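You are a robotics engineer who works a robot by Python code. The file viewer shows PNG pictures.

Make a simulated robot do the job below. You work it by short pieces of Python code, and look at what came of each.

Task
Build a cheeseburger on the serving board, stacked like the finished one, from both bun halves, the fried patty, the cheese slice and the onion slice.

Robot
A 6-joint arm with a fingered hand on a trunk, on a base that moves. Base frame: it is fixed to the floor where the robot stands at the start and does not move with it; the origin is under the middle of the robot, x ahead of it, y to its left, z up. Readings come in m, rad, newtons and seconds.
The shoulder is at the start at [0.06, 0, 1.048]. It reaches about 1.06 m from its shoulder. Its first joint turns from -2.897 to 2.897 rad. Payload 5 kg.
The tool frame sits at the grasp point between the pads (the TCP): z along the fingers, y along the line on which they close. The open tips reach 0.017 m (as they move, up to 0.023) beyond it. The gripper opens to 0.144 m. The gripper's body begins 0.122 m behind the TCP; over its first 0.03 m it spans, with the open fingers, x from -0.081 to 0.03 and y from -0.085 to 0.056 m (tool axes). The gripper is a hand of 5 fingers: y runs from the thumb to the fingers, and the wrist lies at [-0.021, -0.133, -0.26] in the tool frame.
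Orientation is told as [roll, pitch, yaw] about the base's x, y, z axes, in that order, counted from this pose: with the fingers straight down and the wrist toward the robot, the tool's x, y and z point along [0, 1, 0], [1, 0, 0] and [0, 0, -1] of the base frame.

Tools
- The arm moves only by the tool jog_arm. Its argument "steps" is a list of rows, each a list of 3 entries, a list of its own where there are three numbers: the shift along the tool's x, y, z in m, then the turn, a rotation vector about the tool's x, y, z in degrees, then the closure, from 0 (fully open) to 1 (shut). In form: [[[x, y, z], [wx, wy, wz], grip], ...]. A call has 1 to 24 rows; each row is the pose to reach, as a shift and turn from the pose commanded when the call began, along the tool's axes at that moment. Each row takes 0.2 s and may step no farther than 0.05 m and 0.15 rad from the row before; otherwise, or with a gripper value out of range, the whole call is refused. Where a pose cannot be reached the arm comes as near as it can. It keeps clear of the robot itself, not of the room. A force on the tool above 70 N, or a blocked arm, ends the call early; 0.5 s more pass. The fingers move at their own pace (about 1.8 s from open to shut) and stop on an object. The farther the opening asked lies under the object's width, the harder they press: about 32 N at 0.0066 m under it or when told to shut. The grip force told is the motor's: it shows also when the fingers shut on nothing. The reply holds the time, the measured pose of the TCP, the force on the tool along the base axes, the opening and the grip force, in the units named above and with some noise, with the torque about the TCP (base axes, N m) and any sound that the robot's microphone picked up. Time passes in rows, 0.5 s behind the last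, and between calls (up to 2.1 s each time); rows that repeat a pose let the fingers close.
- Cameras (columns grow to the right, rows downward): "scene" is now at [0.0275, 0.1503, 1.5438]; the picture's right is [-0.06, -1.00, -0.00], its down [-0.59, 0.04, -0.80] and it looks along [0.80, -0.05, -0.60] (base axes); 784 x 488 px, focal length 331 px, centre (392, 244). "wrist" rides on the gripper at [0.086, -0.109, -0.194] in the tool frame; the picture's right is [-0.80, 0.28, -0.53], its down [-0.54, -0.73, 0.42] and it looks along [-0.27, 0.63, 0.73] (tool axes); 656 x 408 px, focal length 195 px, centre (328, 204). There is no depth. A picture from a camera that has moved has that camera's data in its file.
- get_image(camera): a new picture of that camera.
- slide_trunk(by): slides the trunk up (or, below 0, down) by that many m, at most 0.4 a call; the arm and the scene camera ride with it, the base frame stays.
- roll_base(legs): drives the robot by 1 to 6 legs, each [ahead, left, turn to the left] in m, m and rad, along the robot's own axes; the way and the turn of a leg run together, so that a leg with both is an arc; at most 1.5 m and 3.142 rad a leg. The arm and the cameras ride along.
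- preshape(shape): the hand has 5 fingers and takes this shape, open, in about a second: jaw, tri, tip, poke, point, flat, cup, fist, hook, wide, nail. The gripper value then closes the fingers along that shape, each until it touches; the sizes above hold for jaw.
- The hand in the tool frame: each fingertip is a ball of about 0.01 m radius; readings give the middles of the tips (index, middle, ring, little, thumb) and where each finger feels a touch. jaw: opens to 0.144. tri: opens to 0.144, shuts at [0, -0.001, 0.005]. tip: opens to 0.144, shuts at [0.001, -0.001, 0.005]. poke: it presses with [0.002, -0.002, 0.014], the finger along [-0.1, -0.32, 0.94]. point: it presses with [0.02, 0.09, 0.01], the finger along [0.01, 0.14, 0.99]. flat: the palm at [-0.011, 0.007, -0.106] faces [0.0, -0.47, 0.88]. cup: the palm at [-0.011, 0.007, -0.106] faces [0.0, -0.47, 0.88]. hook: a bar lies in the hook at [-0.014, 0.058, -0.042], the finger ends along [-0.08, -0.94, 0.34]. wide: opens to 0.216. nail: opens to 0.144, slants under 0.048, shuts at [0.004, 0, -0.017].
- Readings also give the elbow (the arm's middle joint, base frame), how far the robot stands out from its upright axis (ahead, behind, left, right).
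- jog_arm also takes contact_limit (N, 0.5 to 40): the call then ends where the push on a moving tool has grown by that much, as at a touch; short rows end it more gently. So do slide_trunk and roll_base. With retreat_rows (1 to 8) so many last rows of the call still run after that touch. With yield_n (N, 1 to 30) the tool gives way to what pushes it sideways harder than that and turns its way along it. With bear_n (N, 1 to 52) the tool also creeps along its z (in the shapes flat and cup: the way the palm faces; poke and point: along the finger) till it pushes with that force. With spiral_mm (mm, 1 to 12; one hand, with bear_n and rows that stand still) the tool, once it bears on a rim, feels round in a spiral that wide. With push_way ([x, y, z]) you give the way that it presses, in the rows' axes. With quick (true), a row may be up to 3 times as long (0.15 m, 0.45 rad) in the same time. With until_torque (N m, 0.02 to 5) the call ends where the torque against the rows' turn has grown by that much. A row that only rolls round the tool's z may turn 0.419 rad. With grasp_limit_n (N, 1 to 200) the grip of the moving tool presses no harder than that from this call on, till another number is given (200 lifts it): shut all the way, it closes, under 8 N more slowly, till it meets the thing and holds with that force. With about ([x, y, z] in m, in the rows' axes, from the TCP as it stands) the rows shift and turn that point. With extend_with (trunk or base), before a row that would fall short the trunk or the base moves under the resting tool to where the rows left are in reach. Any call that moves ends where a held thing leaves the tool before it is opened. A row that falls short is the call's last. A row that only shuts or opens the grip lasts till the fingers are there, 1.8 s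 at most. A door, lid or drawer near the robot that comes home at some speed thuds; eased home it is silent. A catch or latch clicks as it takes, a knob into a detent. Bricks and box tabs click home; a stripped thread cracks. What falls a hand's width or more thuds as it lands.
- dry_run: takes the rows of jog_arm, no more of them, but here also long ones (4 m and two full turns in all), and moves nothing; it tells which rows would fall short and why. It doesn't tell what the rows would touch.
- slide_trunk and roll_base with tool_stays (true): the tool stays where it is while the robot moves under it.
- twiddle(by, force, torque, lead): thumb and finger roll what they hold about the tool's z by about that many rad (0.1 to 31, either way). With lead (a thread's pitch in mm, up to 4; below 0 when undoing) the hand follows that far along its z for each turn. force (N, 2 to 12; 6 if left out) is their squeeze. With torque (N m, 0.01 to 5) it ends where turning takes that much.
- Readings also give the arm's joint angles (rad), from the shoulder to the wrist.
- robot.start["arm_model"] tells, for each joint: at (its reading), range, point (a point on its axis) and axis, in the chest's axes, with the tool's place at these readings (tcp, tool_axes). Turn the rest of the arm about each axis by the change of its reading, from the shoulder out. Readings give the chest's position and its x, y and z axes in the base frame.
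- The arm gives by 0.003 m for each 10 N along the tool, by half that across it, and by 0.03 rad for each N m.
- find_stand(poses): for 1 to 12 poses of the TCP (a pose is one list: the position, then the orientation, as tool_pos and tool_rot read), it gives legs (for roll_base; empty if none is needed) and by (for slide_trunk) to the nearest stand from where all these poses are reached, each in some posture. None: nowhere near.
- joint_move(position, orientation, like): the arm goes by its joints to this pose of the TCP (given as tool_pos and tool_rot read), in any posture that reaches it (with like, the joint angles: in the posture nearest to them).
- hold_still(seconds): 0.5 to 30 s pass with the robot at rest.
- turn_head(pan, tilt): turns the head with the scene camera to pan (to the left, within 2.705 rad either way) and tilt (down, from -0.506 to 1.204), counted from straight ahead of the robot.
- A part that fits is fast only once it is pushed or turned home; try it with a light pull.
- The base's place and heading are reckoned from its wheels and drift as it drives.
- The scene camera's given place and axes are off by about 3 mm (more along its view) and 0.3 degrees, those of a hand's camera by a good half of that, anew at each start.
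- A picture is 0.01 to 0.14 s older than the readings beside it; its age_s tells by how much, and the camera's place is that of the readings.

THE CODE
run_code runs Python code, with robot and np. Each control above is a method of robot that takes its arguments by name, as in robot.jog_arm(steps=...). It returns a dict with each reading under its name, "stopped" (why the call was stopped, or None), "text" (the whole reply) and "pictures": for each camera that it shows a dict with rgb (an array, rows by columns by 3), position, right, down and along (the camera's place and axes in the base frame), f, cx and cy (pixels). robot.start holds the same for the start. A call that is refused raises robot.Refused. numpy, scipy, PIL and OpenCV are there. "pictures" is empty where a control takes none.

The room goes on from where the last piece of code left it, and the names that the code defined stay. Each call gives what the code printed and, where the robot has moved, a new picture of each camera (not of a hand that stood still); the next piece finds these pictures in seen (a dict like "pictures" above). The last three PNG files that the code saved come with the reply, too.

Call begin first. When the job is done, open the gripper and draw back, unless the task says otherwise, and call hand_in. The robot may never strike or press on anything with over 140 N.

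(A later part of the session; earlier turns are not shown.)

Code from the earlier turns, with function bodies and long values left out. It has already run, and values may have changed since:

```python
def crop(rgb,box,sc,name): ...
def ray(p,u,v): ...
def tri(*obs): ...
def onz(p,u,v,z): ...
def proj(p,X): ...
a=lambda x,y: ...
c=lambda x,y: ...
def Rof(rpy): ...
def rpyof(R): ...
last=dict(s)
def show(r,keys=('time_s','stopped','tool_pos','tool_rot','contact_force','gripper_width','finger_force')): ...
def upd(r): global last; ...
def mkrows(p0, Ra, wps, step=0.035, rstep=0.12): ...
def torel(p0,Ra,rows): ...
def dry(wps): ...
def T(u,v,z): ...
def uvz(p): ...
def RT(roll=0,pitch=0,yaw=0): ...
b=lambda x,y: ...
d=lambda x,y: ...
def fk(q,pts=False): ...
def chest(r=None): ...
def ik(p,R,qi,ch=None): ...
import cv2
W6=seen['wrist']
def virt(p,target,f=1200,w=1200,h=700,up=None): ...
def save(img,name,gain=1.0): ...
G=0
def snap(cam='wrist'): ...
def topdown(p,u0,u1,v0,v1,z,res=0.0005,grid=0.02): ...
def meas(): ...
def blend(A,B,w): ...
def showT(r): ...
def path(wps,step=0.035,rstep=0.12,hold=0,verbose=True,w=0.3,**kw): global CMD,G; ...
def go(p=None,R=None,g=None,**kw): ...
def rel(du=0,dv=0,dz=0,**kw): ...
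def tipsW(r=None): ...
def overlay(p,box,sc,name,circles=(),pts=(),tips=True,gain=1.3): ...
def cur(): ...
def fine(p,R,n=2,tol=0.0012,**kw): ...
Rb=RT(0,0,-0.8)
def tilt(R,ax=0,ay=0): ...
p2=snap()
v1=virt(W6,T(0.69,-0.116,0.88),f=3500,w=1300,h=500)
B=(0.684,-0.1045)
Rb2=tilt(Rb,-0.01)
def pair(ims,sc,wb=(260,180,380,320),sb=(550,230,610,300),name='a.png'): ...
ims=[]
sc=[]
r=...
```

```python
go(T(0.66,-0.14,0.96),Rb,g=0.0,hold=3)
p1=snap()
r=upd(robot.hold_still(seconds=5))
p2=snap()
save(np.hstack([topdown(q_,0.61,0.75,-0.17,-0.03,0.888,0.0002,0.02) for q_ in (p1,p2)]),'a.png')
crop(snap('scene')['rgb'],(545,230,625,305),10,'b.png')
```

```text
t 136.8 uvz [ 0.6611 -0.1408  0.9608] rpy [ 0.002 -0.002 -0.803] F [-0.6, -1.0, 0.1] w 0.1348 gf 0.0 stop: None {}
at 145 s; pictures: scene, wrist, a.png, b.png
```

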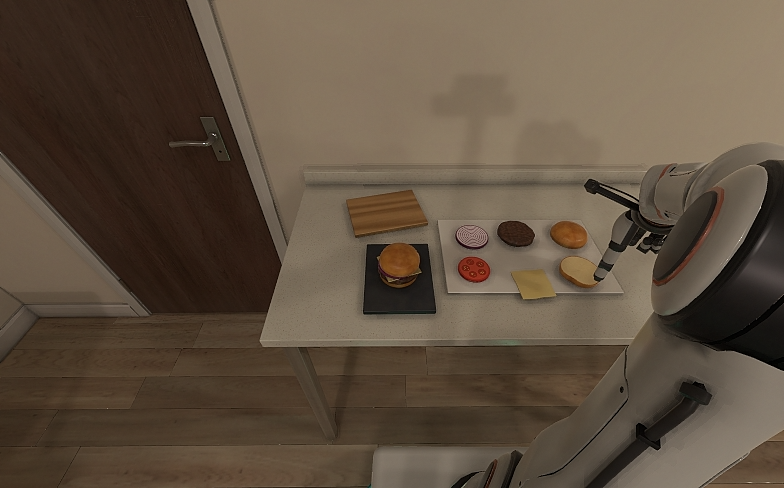

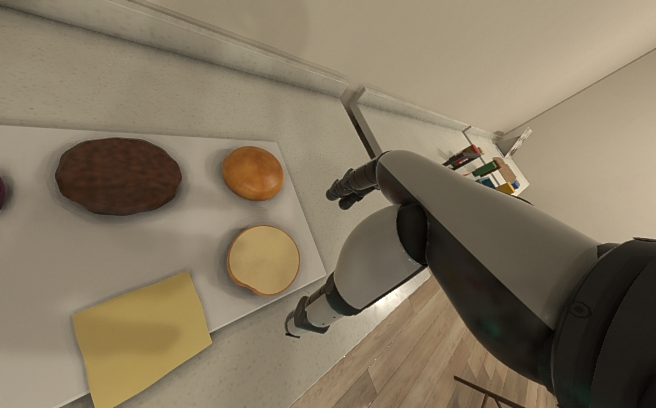

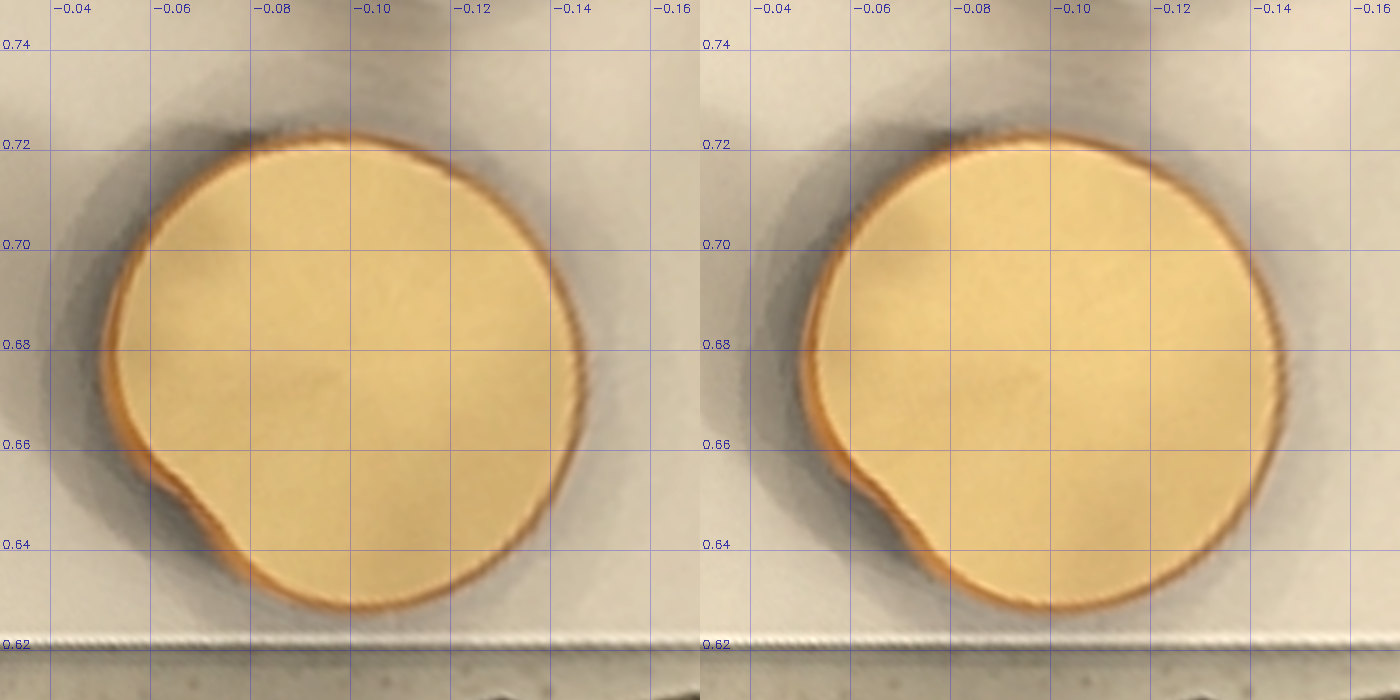

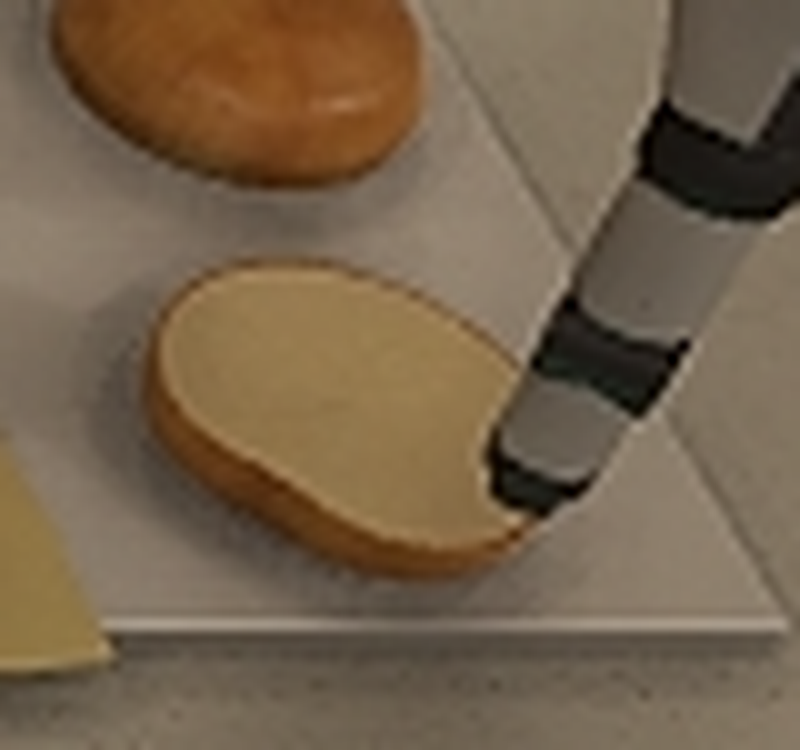

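```python
p=snap()
save(topdown(p,0.58,0.76,-0.22,-0.03,0.870,0.0002,0.01),'b.png')
B=(0.677,-0.101)
go(T(*B,0.93),Rb2,g=0.2)
go(T(*B,0.897),Rb2,step=0.008,verbose=False)
fine(T(*B,0.8895),Rb2,step=0.003)
r=go(g=0.44,hold=6,grasp_limit_n=4);print(r['fingertips'][0],r['fingertips'][4])
ims=[snap()];sc=[snap('scene')]
r=go(T(0.660,-0.135,0.8895),Rb2,step=0.004)
ims.append(snap());sc.append(snap('scene'))
pair(ims,sc,sb=(555,235,615,305))
```

```text
t 149.1 uvz [ 0.6751 -0.1016  0.9303] rpy [-0.001 -0.014 -0.803] F [-0.4, -0.8, 0.1] w 0.1122 gf 0.1 stop: None {}
t 151.9 uvz [ 0.676  -0.1004  0.8897] rpy [-0.004 -0.008 -0.8  ] F [1.7, 0.3, 0.0] w 0.1172 gf 0.0 stop: None {}
t 154.7 uvz [ 0.6764 -0.1005  0.8896] rpy [-0.003 -0.005 -0.8  ] F [1.5, 0.0, 0.1] w 0.0737 gf 0.3 stop: None {}
[0.0125, 0.0458, 0.0064] [0.0, -0.0493, 0.0044]
t 157.1 uvz [ 0.6612 -0.1365  0.89  ] rpy [ 0.003 -0.011 -0.8  ] F [0.7, -0.5, 0.2] w 0.0737 gf 1.0 stop: None {}
at 157 s; pictures: scene, wrist, b.png, a.png
```

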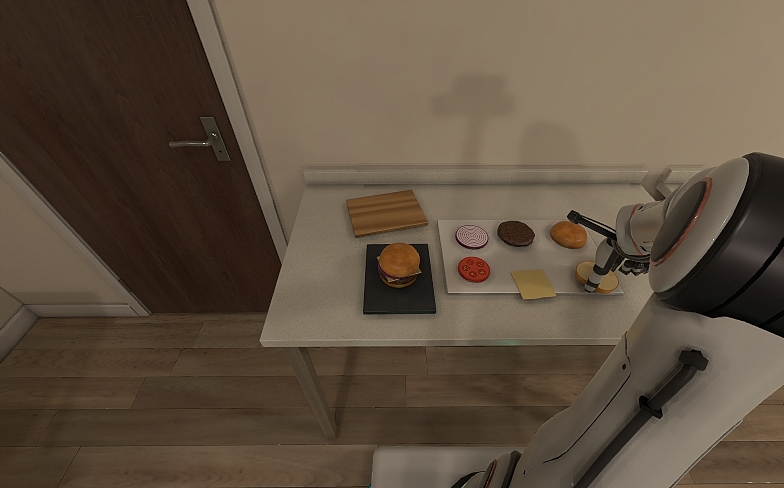

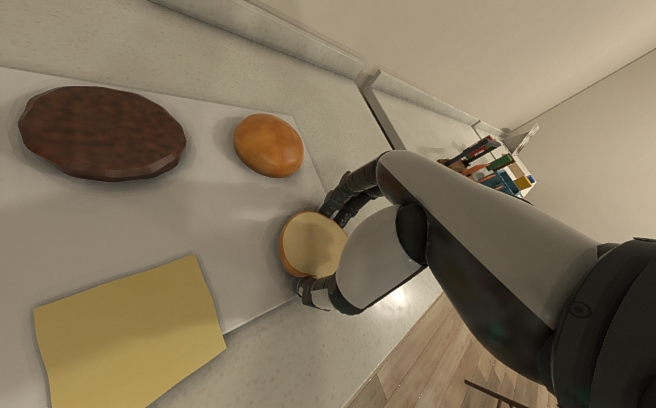

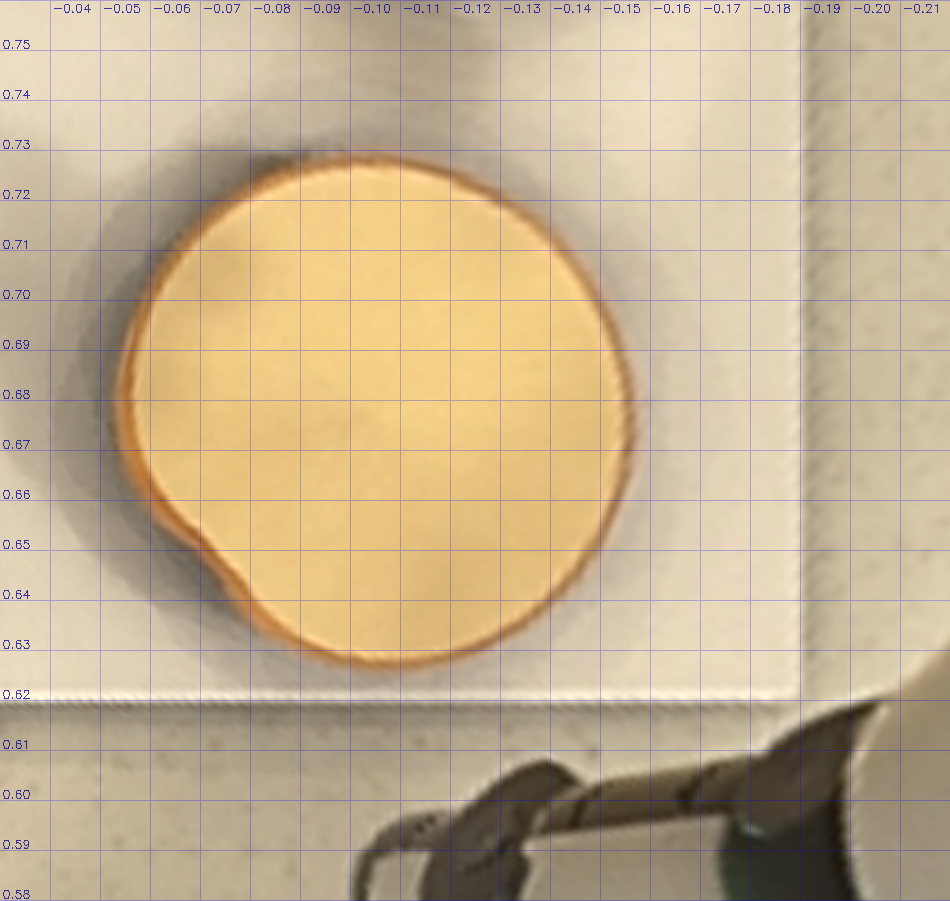

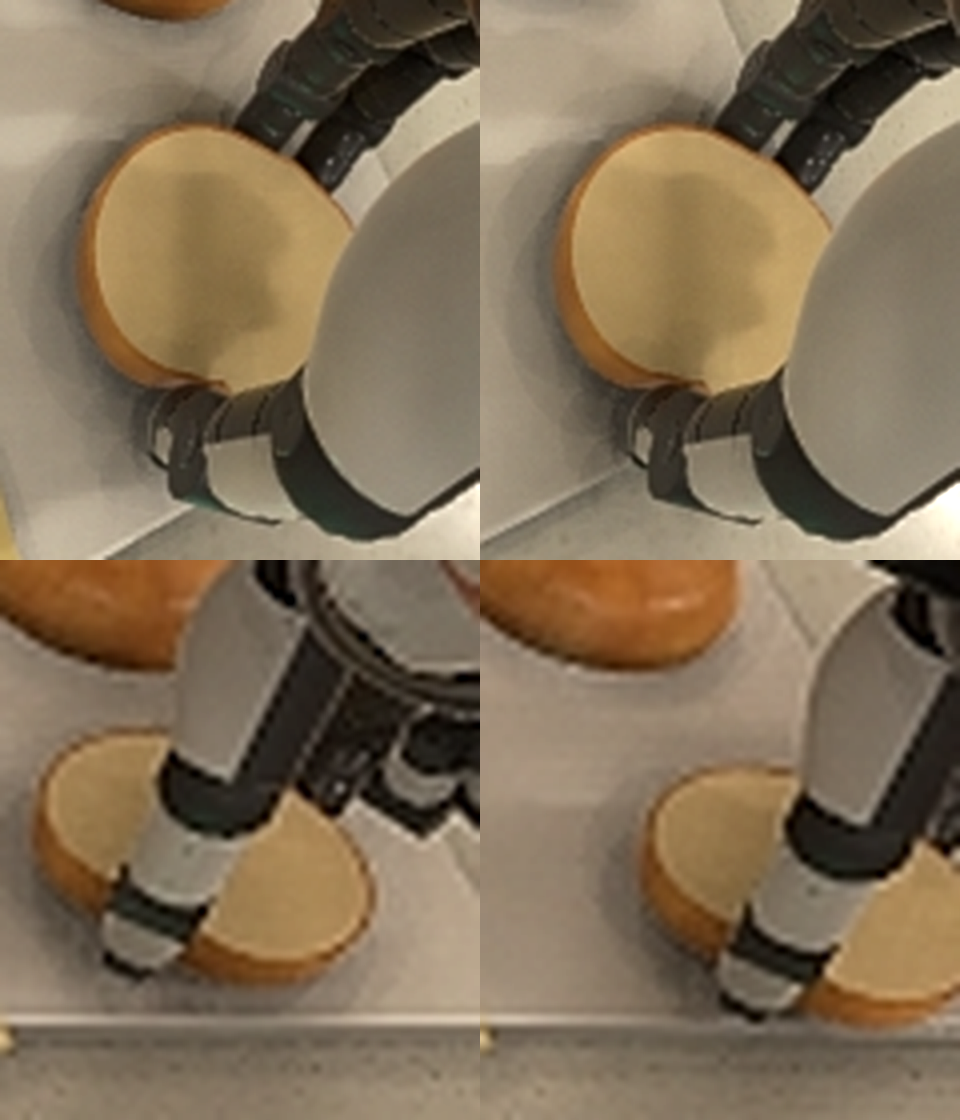

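```python
Rc=tilt(RT(0,0,-0.9),-0.005)
C=(0.639,-0.175)
r=go(T(*C,0.8895),Rc,step=0.004,rstep=0.01)
fine(T(*C,0.8895),Rc,step=0.003)
ims=[snap()];sc=[snap('scene')]
r=go(g=0.22,hold=3)
ims.append(snap());sc.append(snap('scene'))
r=go(T(*C,0.872),Rc,step=0.0015,contact_limit=3)
ims.append(snap());sc.append(snap('scene'))
print(np.array([uvz(x) for x in tipsW()]))
pair(ims,sc,sb=(585,250,645,320))
```

```text
t 159.8 uvz [ 0.6372 -0.1749  0.8892] rpy [ 0.005 -0.005 -0.898] F [0.3, 0.2, -0.1] w 0.0737 gf 0.4 stop: None {}
t 161.1 uvz [ 0.6383 -0.1756  0.8889] rpy [-0.004  0.    -0.901] F [0.0, -0.2, 0.1] w 0.0736 gf 0.8 stop: None {}
t 162.6 uvz [ 0.6383 -0.1757  0.8891] rpy [-0.004 -0.002 -0.901] F [-0.1, 0.0, 0.2] w 0.113 gf 0.1 stop: None {}
t 165.6 uvz [ 0.6398 -0.1739  0.8761] rpy [ 0.003 -0.007 -0.899] F [-0.4, 0.7, 0.3] w 0.113 gf 0.1 stop: stopped in row 12: the force on the tool changed by as much as was asked; the commanded pose now lies on the row's line, as far along as the tool got {'touch': [None, [-0.0179, 0.067, 0.0171], None, None, None]}
[[ 0.6902 -0.2181  0.871 ]
 [ 0.6716 -0.2334  0.8715]
 [ 0.6064 -0.1875  0.9532]
 [ 0.5915 -0.1966  0.9645]
 [ 0.5971 -0.1206  0.8714]]
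at 166 s; pictures: scene, wrist, a.png
```

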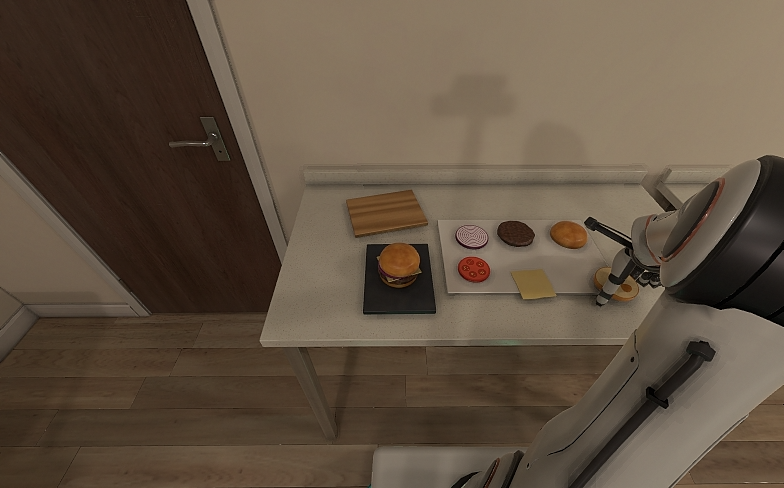

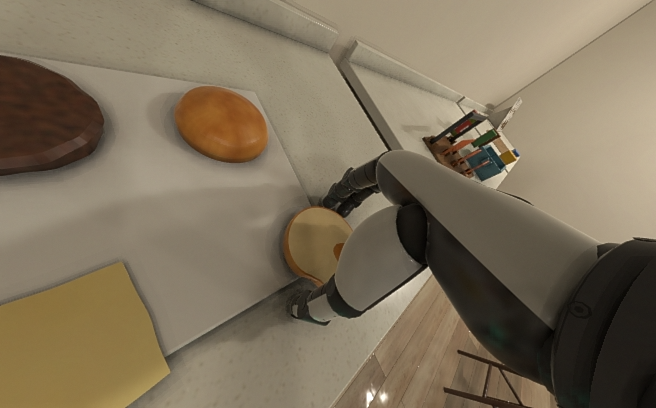

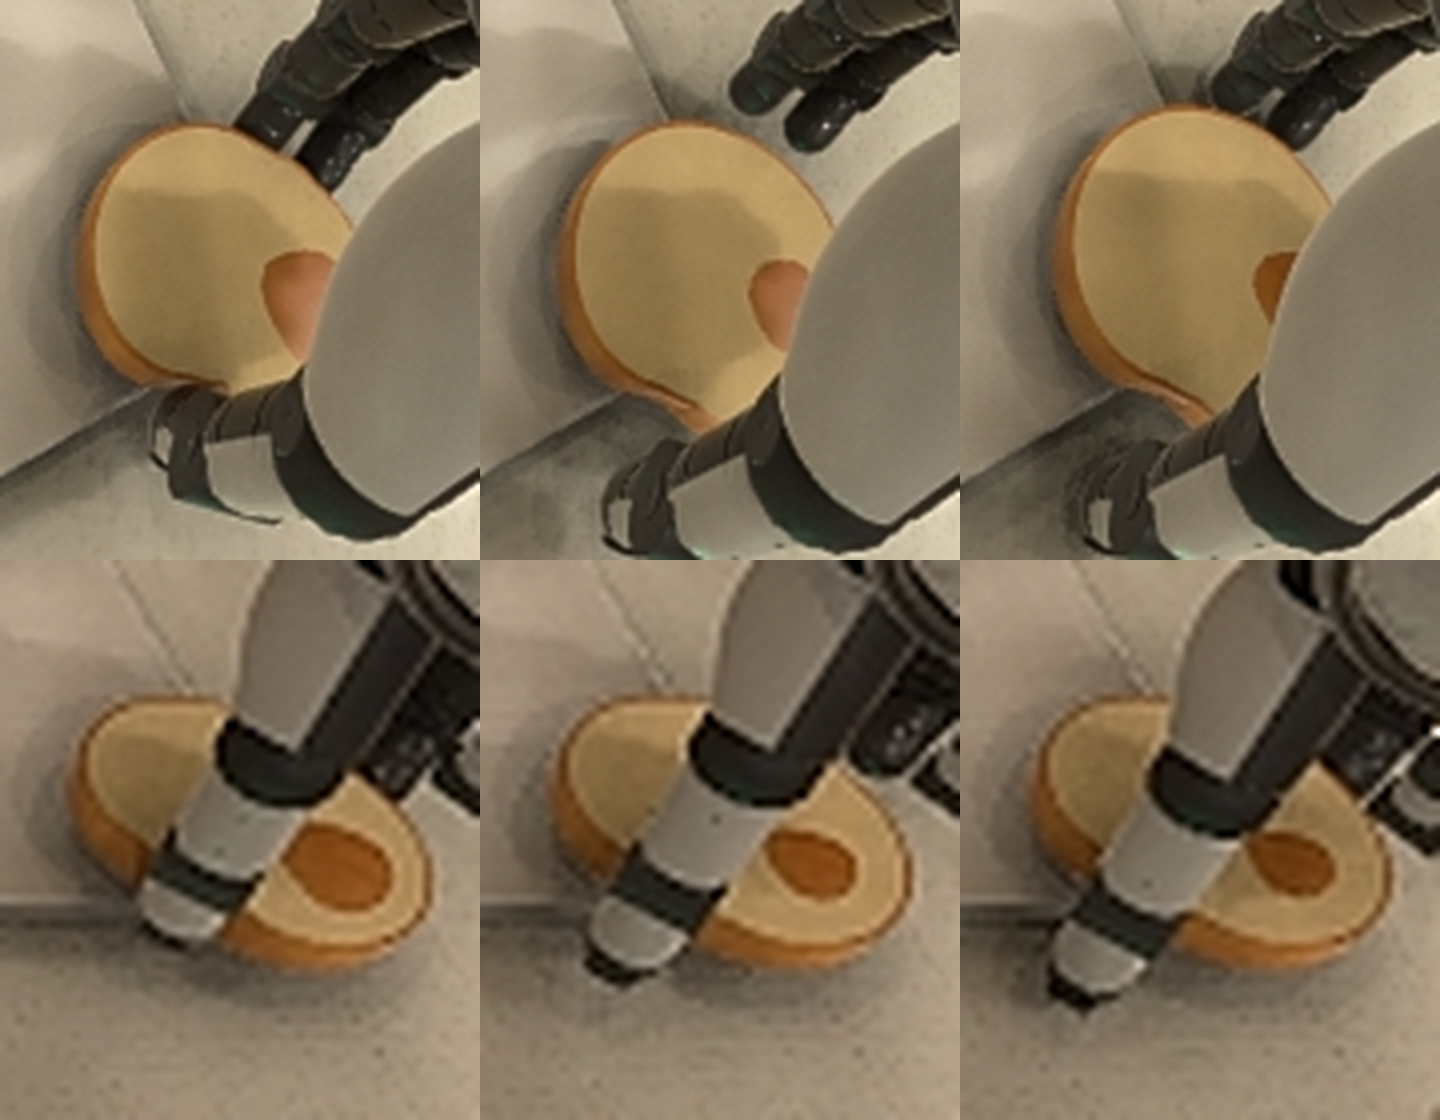

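```python
r=go(T(*C,0.8772),Rc,step=0.001)
r=go(g=0.46,hold=7,grasp_limit_n=3);print(r['fingertips'][0],r['fingertips'][4])
ims=[snap()];sc=[snap('scene')]
for dz in (0.014,0.02):
    r=rel(dz=dz,step=0.004)
    ims.append(snap());sc.append(snap('scene'))
    if r['stopped']:break
pair(ims,sc,sb=(588,245,648,315))
```

```text
t 166.2 uvz [ 0.638  -0.1762  0.8774] rpy [ 0.003 -0.007 -0.899] F [-0.5, 0.6, 1.4] w 0.1137 gf 0.0 stop: None {'touch': [None, [-0.0183, 0.0675, 0.018], None, None, None]}
t 167.7 uvz [ 0.6377 -0.1757  0.8772] rpy [ 0.003 -0.003 -0.898] F [-0.1, 1.1, 1.8] w 0.0803 gf 3.1 stop: stopped in row 3: the held thing left the tool; the commanded pose is now the measured one {'touch': [None, None, None, None, [0.0047, -0.0567, 0.0168]]}
[0.0118, 0.0508, 0.006] [0.0003, -0.0514, 0.0042]
t 169.0 uvz [ 0.6406 -0.1755  0.8914] rpy [ 0.002 -0.005 -0.898] F [-0.3, -0.3, -0.1] w 0.0735 gf 1.2 stop: None {}
t 170.7 uvz [ 0.6394 -0.1742  0.9105] rpy [ 0.003 -0.008 -0.899] F [0.1, 0.4, -0.2] w 0.0736 gf 0.8 stop: None {}
at 171 s; pictures: scene, wrist, a.png
```

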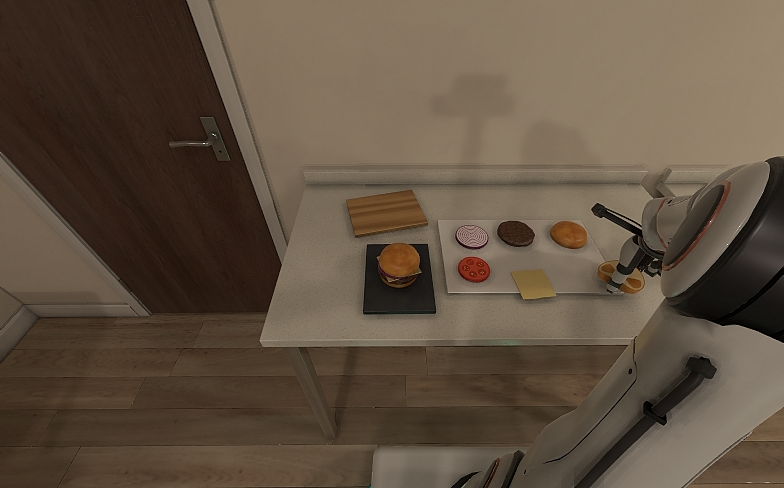

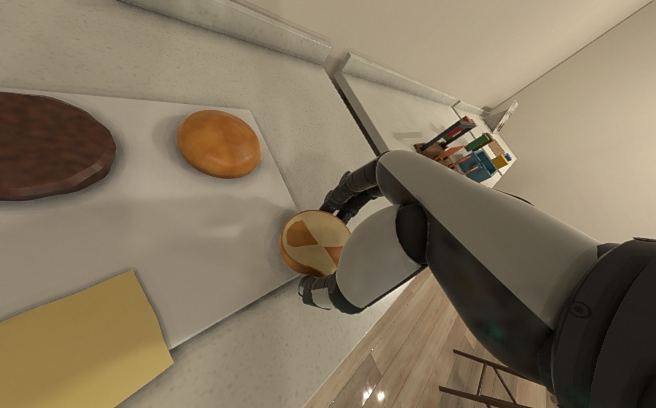

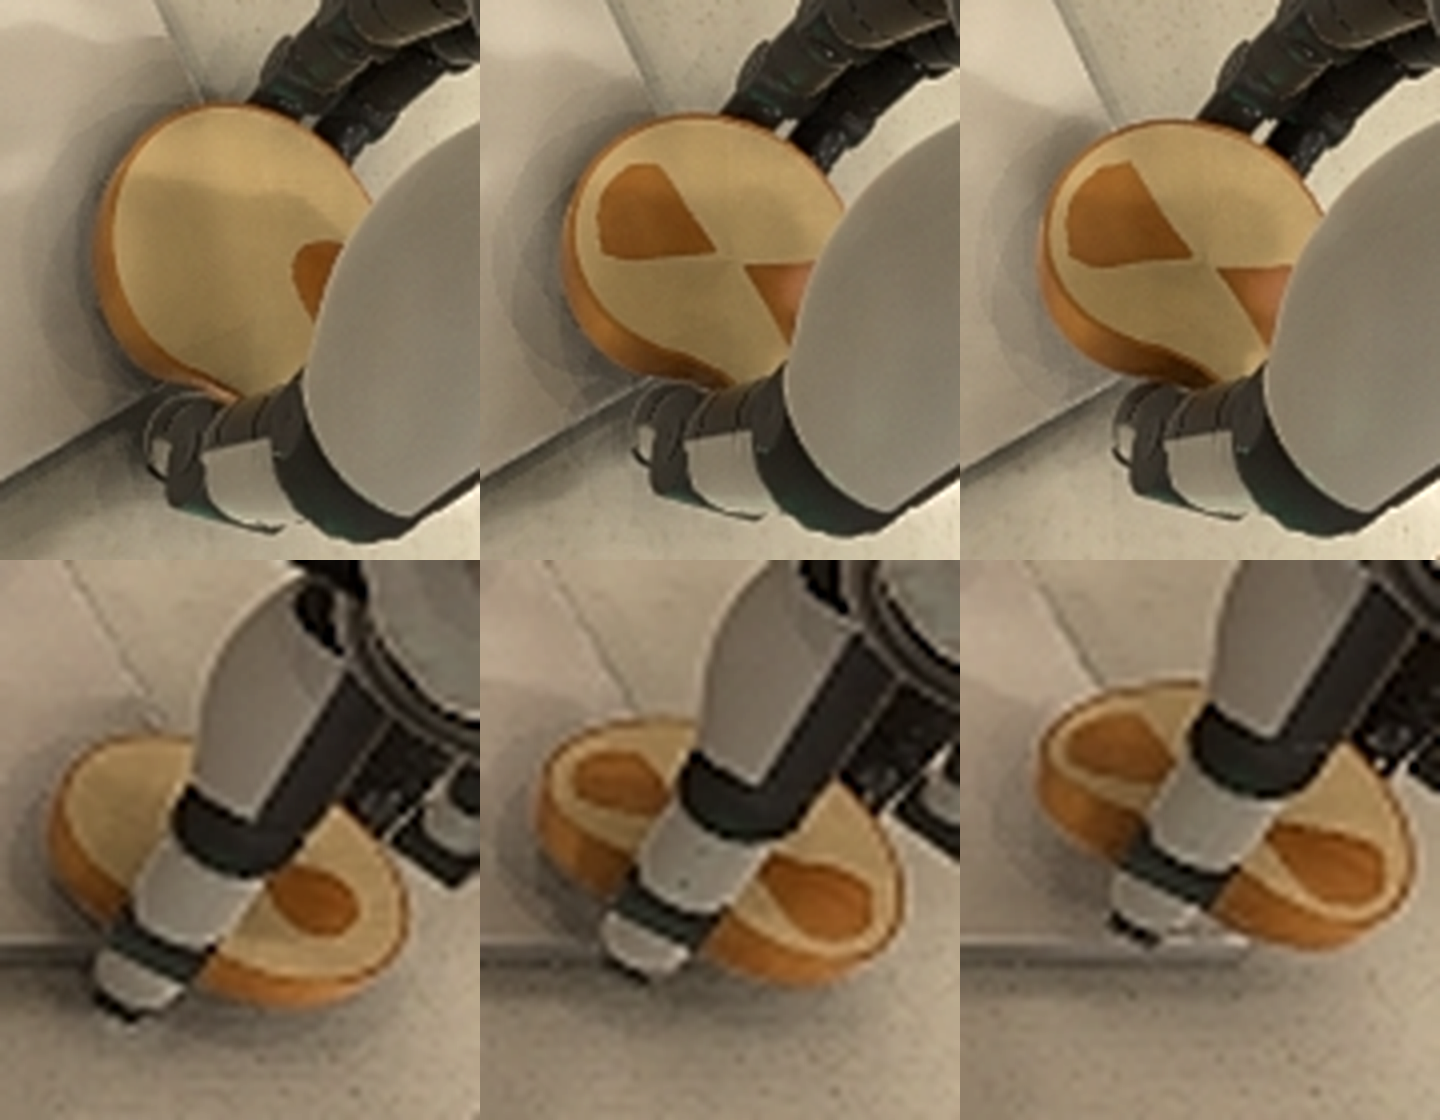

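```python
ims=[snap()];sc=[snap('scene')]
r=upd(robot.hold_still(seconds=3));showT(r);print(r['mean force'])
ims.append(snap());sc.append(snap('scene'))
pair(ims,sc,sb=(588,245,648,315))
def diffshift(a,b,box):
    A=cv2.cvtColor(a['rgb'],cv2.COLOR_RGB2GRAY)[box[1]:box[3],box[0]:box[2]].astype('f4');Bq=cv2.cvtColor(b['rgb'],cv2.COLOR_RGB2GRAY)[box[1]:box[3],box[0]:box[2]].astype('f4')
    return cv2.phaseCorrelate(A,Bq,cv2.createHanningWindow(A.shape[::-1],cv2.CV_32F))
print(diffshift(ims[0],ims[1],(275,205,335,275)))
```

```text
t 173.7 uvz [ 0.6412 -0.1755  0.91  ] rpy [ 0.003 -0.005 -0.898] F [-0.2, 0.4, 0.5] w 0.0736 gf 0.7 stop: None {}
[0.04, -0.09, -0.24]
((-0.5098609083568952, 0.6335103890072418), 0.9506122178501553)
at 174 s; pictures: scene, wrist, a.png
```

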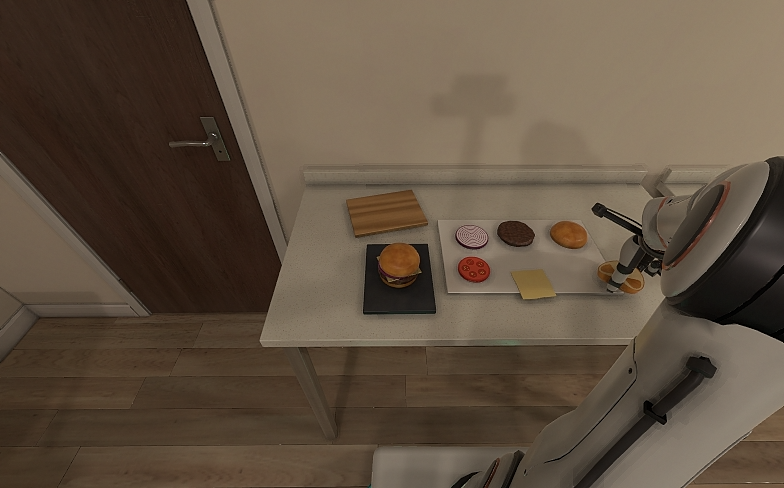

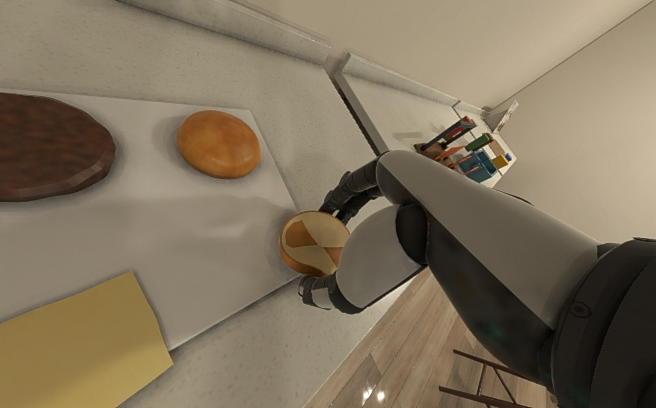

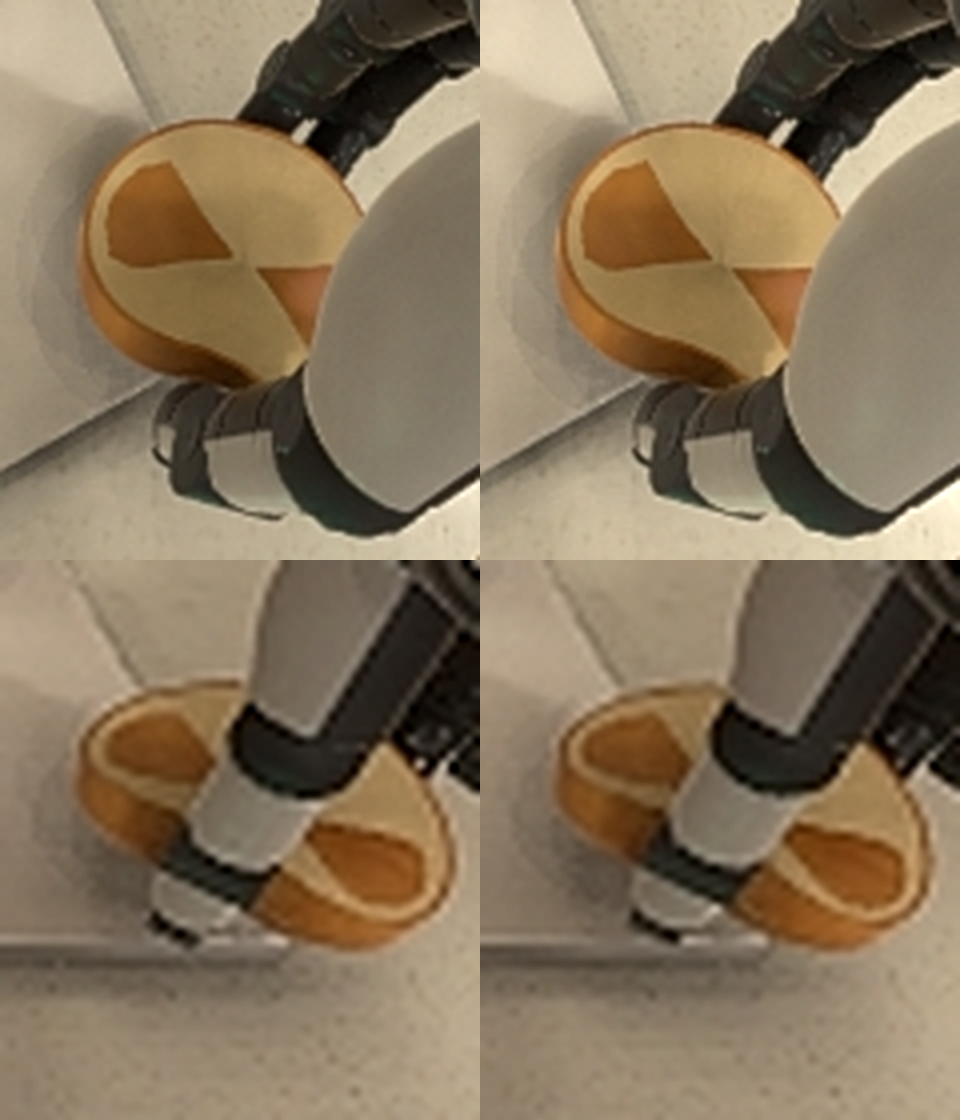

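```python
def smooth(wps,n,g=None):
    # smooth timing along a polyline of (p,R)
    p0,Ra=cur();P=[p0]+[np.array(w[0]) for w in wps];Rs=[Ra]+[w[1] for w in wps]
    L=np.r_[0,np.cumsum([np.linalg.norm(P[i+1]-P[i])+1e-6 for i in range(len(P)-1)])]
    out=[]
    for k in range(1,n+1):
        t=k/n;sx=(0.5-0.5*np.cos(np.pi*t))*L[-1];i=min(np.searchsorted(L,sx,side='right')-1,len(P)-2);f=(sx-L[i])/(L[i+1]-L[i])
        pp,RR=blend((P[i],Rs[i]),(P[i+1],Rs[i+1]),f);out.append((pp,RR,G if g is None else g))
    return out
def checkik(rows):
    q=np.array(last['joint angles']);Q=[]
    for pp,RR,_ in rows:
        q,e=ik(pp,RR,q);Q.append(np.r_[q,e])
    Q=np.array(Q);print('max err',Q[:,7].max().round(4),'max step',np.abs(np.diff(Q[:,:7],axis=0)).max(0).round(2),'min|q5|',np.abs(Q[:,5]).min().round(2),'end',Q[-1,:7].round(2));return Q
def runrows(rows,**kw):
    global G
    p0,Ra=cur();r=upd(robot.jog_arm(steps=torel(p0,Ra,rows),**kw));G=rows[-1][2];showT(r);return r
BC=(0.922,0.390)
Rp=RT(0,0,-0.1)
r=rel(dz=0.03,step=0.008)
rows=smooth([(T(0.80,0.10,0.945),RT(0,0,-0.5)),(T(*BC,0.93),Rp)],24)
Q=checkik(rows)
if Q[:,7].max()<1e-3 and not r['stopped']:
    r=runrows(rows)
```

```text
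t 174.9 uvz [ 0.6392 -0.1762  0.9419] rpy [ 0.004 -0.007 -0.9  ] F [-0.3, -0.5, 0.2] w 0.0735 gf 0.3 stop: None {}
max err 0.0 max step [0.07 0.04 0.   0.06 0.02 0.02 0.03] min|q5| 0.44 end [-0.26  0.63  0.    1.33 -0.56  0.69  0.43]
t 180.8 uvz [0.9201 0.3913 0.9276] rpy [ 0.002  0.    -0.1  ] F [0.3, 0.1, 0.0] w 0.0735 gf 0.1 stop: None {}
at 181 s; pictures: scene, wrist
```

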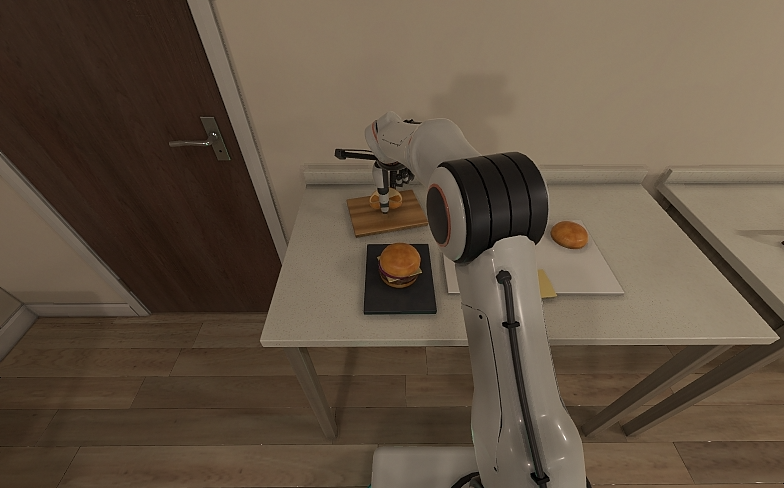

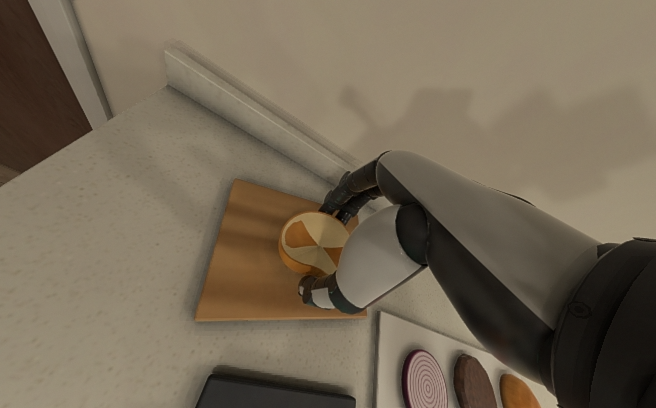

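```python
go(T(*BC,0.903),Rp,step=0.006)
r=go(T(*BC,0.880),Rp,step=0.002,contact_limit=2.5)
print(np.array([uvz(x) for x in tipsW()]))
ims=[snap()]
rel(dz=0.0015)
p0,Ra=cur()
r=runrows([(p0,Ra,g) for g in (0.40,0.34,0.28,0.2,0.12,0.12)])
ims.append(snap())
r=rel(dz=0.06,step=0.012)
r=go(T(0.90,0.34,0.99),Rp)
p=snap();ims.append(p)
save(np.hstack([overlay(q_,(220,160,380,340),3,None,tips=False) for q_ in ims]),'a.png')
save(topdown(p,0.83,1.01,0.30,0.48,0.891,0.00025,0.02),'b.png')
```

```text
t 182.2 uvz [0.9233 0.3898 0.9038] rpy [ 0.002  0.001 -0.1  ] F [-0.8, 0.1, 0.3] w 0.0735 gf 0.3 stop: None {}
t 184.5 uvz [0.923  0.3908 0.8906] rpy [-0.008 -0.001 -0.099] F [0.2, 0.2, 1.6] w 0.0735 gf 0.5 stop: stopped in row 9: the force on the tool changed by as much as was asked; the commanded pose now lies on the row's line, as far along as the tool got {'touch': [[0.0182, 0.0492, 0.0165], None, None, None, None]}
[[0.9705 0.3984 0.8841]
 [0.9682 0.3725 0.8853]
 [0.9101 0.3574 0.9712]
 [0.907  0.3413 0.9798]
 [0.8747 0.3951 0.8861]]
t 184.9 uvz [0.9228 0.3906 0.891 ] rpy [-0.008 -0.001 -0.099] F [-0.4, 0.2, 0.6] w 0.0735 gf 0.4 stop: None {}
t 187.6 uvz [0.9228 0.39   0.8926] rpy [-0.008  0.001 -0.099] F [0.1, 0.0, 0.1] w 0.1273 gf 0.0 stop: None {}
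t 189.1 uvz [0.9222 0.3899 0.9546] rpy [-0.008  0.001 -0.099] F [0.4, -0.7, 0.1] w 0.1273 gf 0.1 stop: None {}
t 190.1 uvz [0.9009 0.3415 0.9906] rpy [ 0.005  0.002 -0.1  ] F [-0.2, -0.3, -0.1] w 0.1273 gf 0.0 stop: None {}
at 190 s; pictures: scene, wrist, a.png, b.png
```

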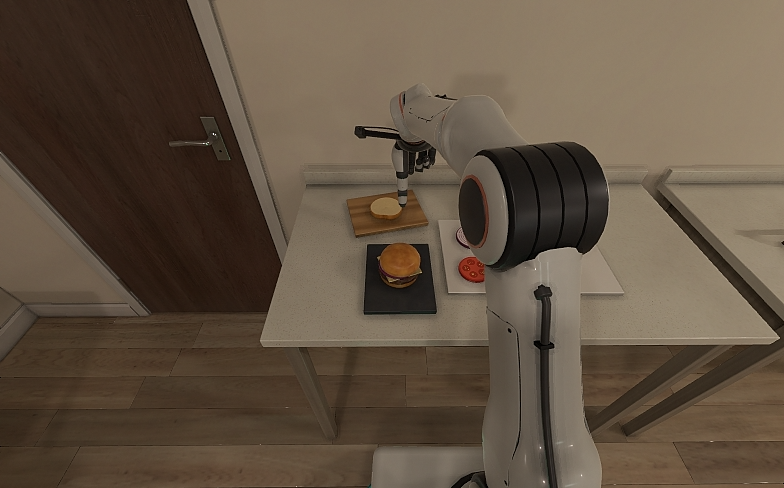

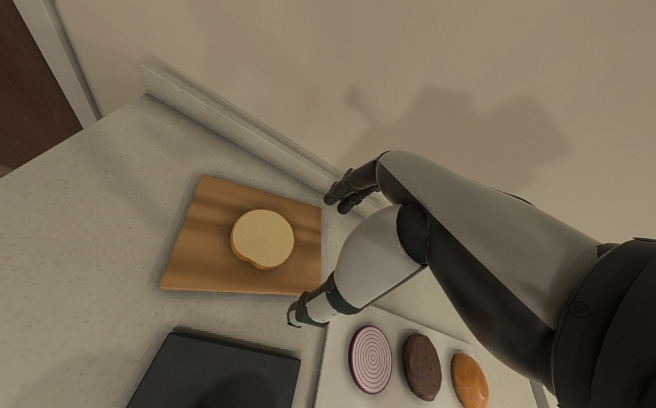

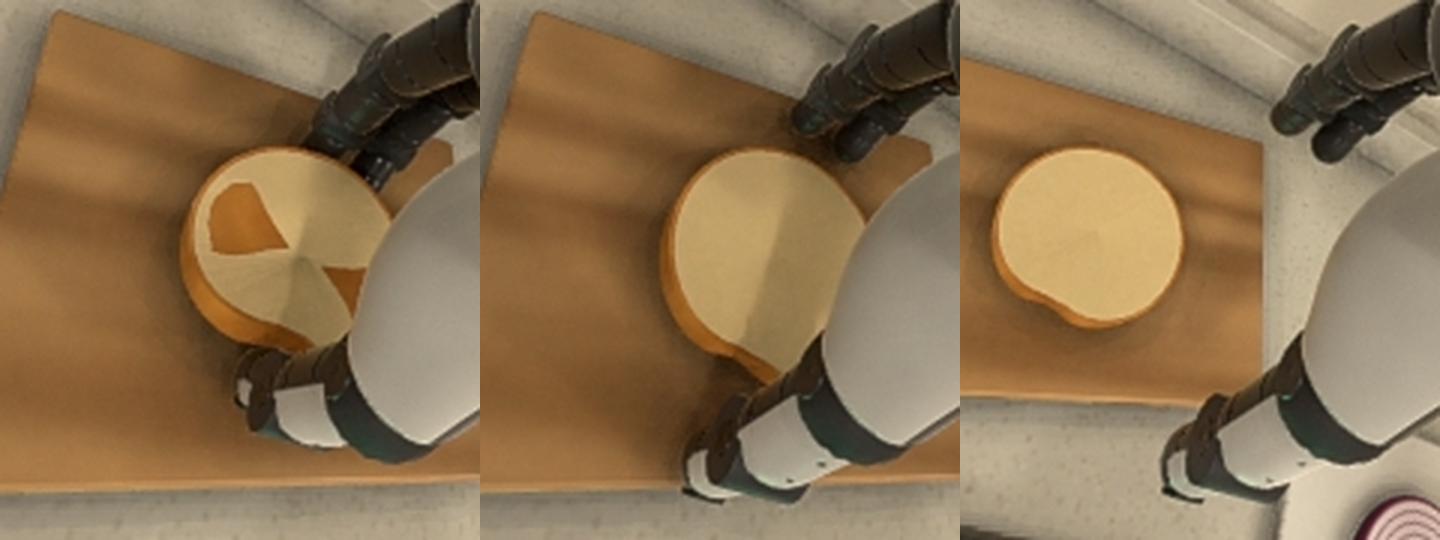

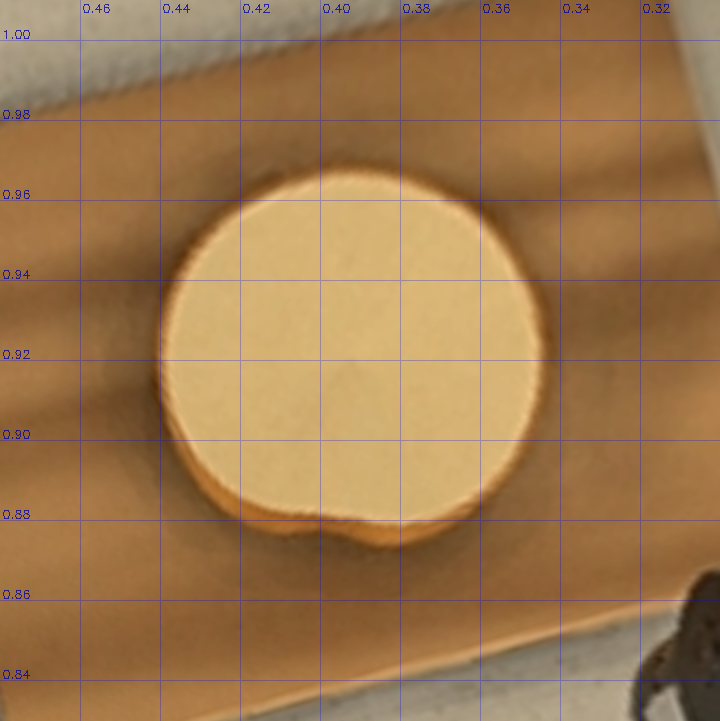

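```python
BUN=(0.920,0.392)
PA=(0.8205,0.023)
Rq=tilt(RT(0,0,0.0),-0.005)
go(T(*PA,0.99),Rq,g=0.08)
go(T(*PA,0.93),Rq,step=0.015)
p=snap()
save(topdown(p,0.74,0.91,-0.06,0.11,0.880,0.00025,0.02),'b.png')
go(T(*PA,0.899),Rq,step=0.008,verbose=False)
fine(T(*PA,0.894),Rq,step=0.004)
r=go(T(*PA,0.878),Rq,step=0.0015,contact_limit=2.5)
ims=[snap()];sc=[snap('scene')]
go(T(*PA,meas()[0][2]+0.001),Rq)
r=go(g=0.35,hold=7,grasp_limit_n=3);print(r['fingertips'][0],r['fingertips'][1],r['fingertips'][4])
ims.append(snap());sc.append(snap('scene'))
pair(ims,sc,sb=(485,200,545,270))
```

```text
t 193.2 uvz [0.8193 0.0208 0.9841] rpy [ 0.001 -0.006 -0.004] F [0.9, 0.5, 0.5] w 0.1339 gf 0.1 stop: None {}
t 194.3 uvz [0.8211 0.0243 0.9321] rpy [ 0.003 -0.004  0.004] F [0.1, 0.5, 0.5] w 0.1339 gf 0.0 stop: None {}
t 196.6 uvz [0.8203 0.0224 0.8943] rpy [-0.002 -0.003  0.004] F [-0.3, -0.6, -0.1] w 0.1339 gf 0.0 stop: None {}
t 199.0 uvz [0.8217 0.0234 0.8831] rpy [-0.001  0.     0.005] F [-1.4, -0.5, 2.0] w 0.1322 gf 0.1 stop: stopped in row 10: the force on the tool changed by as much as was asked; the commanded pose now lies on the row's line, as far along as the tool got {'touch': [None, None, None, None, [-0.0002, -0.078, 0.014]]}
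t 199.7 uvz [0.8212 0.0222 0.8852] rpy [-0.002 -0.007 -0.004] F [0.3, 0.4, 1.3] w 0.1341 gf 0.0 stop: None {'touch': [None, None, None, None, [-0.0006, -0.0772, 0.0154]]}
t 201.6 uvz [0.8203 0.023  0.8865] rpy [-0.003 -0.006 -0.005] F [0.6, 0.5, 3.9] w 0.1137 gf 3.3 stop: None {'touch': [None, [-0.0144, 0.0682, 0.017], None, None, [0.0047, -0.0728, 0.016]]}
[0.0119, 0.065, 0.0056] [-0.012, 0.0671, 0.005] [-0.0001, -0.0657, 0.0049]
at 202 s; pictures: scene, wrist, b.png, a.png
```

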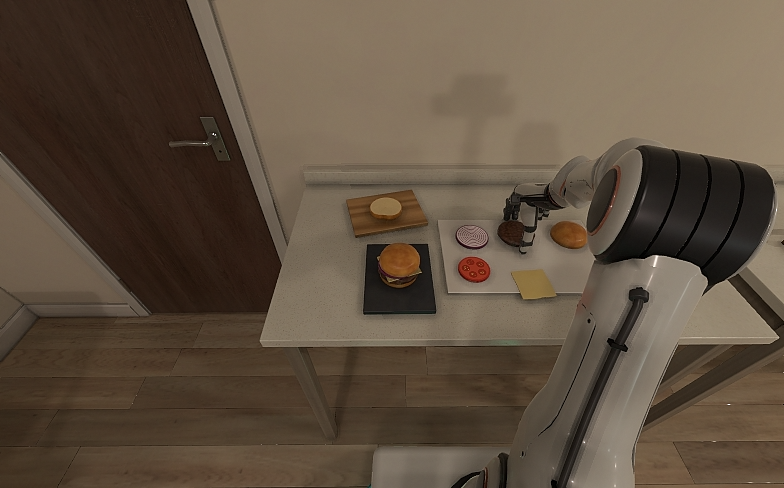

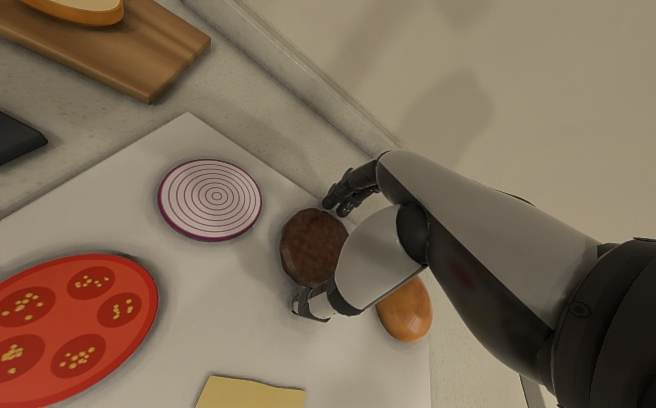

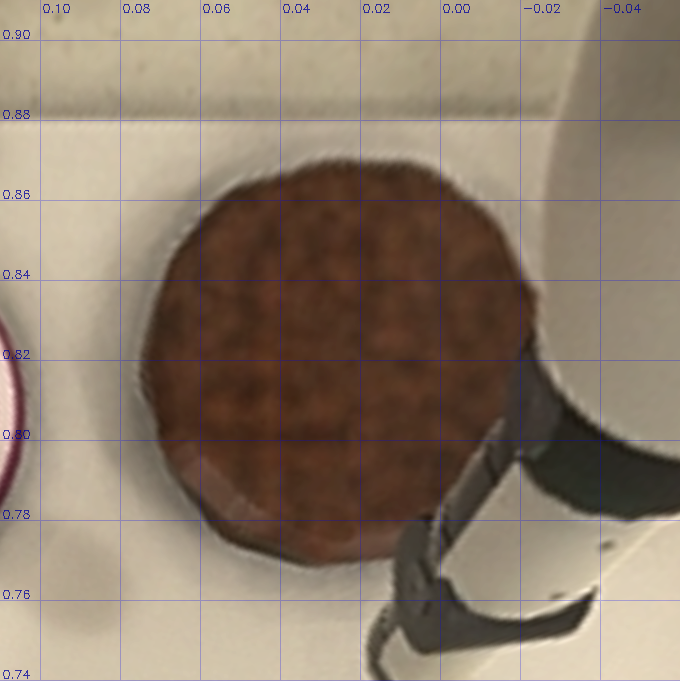

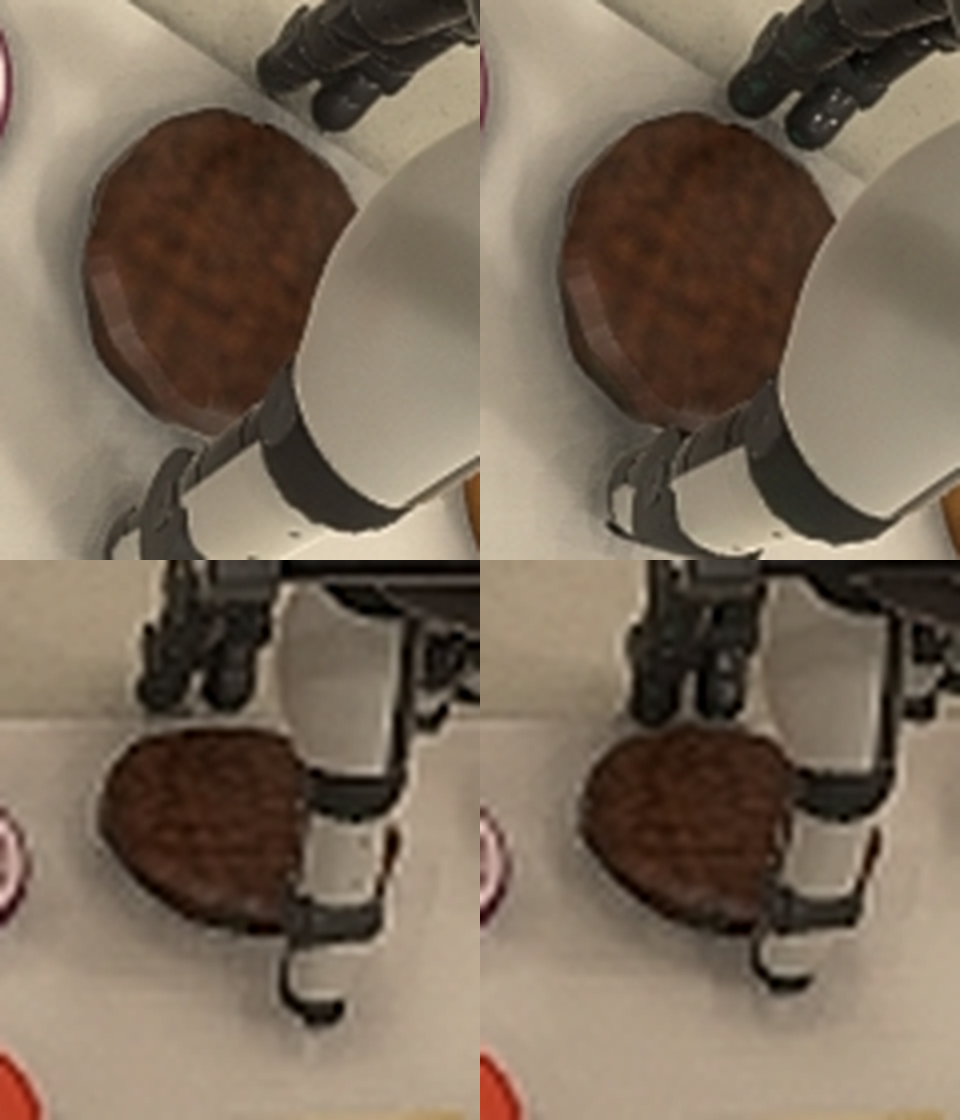

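```python
go(T(*PA,0.889),Rq,step=0.001,hold=4)
r=upd(robot.hold_still(seconds=1.5));showT(r);print(r['fingertips'][0],r['fingertips'][1],r['fingertips'][4])
ims=[snap()];sc=[snap('scene')]
pair(ims,sc,sb=(485,200,545,270))
```

```text
t 203.1 uvz [0.8208 0.0225 0.8861] rpy [-0.002 -0.007 -0.002] F [-0.6, 0.1, 0.6] w 0.1122 gf 3.1 stop: None {'touch': [None, None, None, None, [0.0061, -0.0714, 0.0167]]}
t 204.6 uvz [0.8208 0.0225 0.8862] rpy [-0.002 -0.007 -0.003] F [0.5, -0.3, 0.1] w 0.1073 gf 3.0 stop: None {'touch': [None, None, None, None, [0.0047, -0.0703, 0.017]]}
[0.0122, 0.0615, 0.0055] [-0.0125, 0.0641, 0.0065] [0.0002, -0.0621, 0.0051]
at 205 s; pictures: scene, wrist, a.png
```

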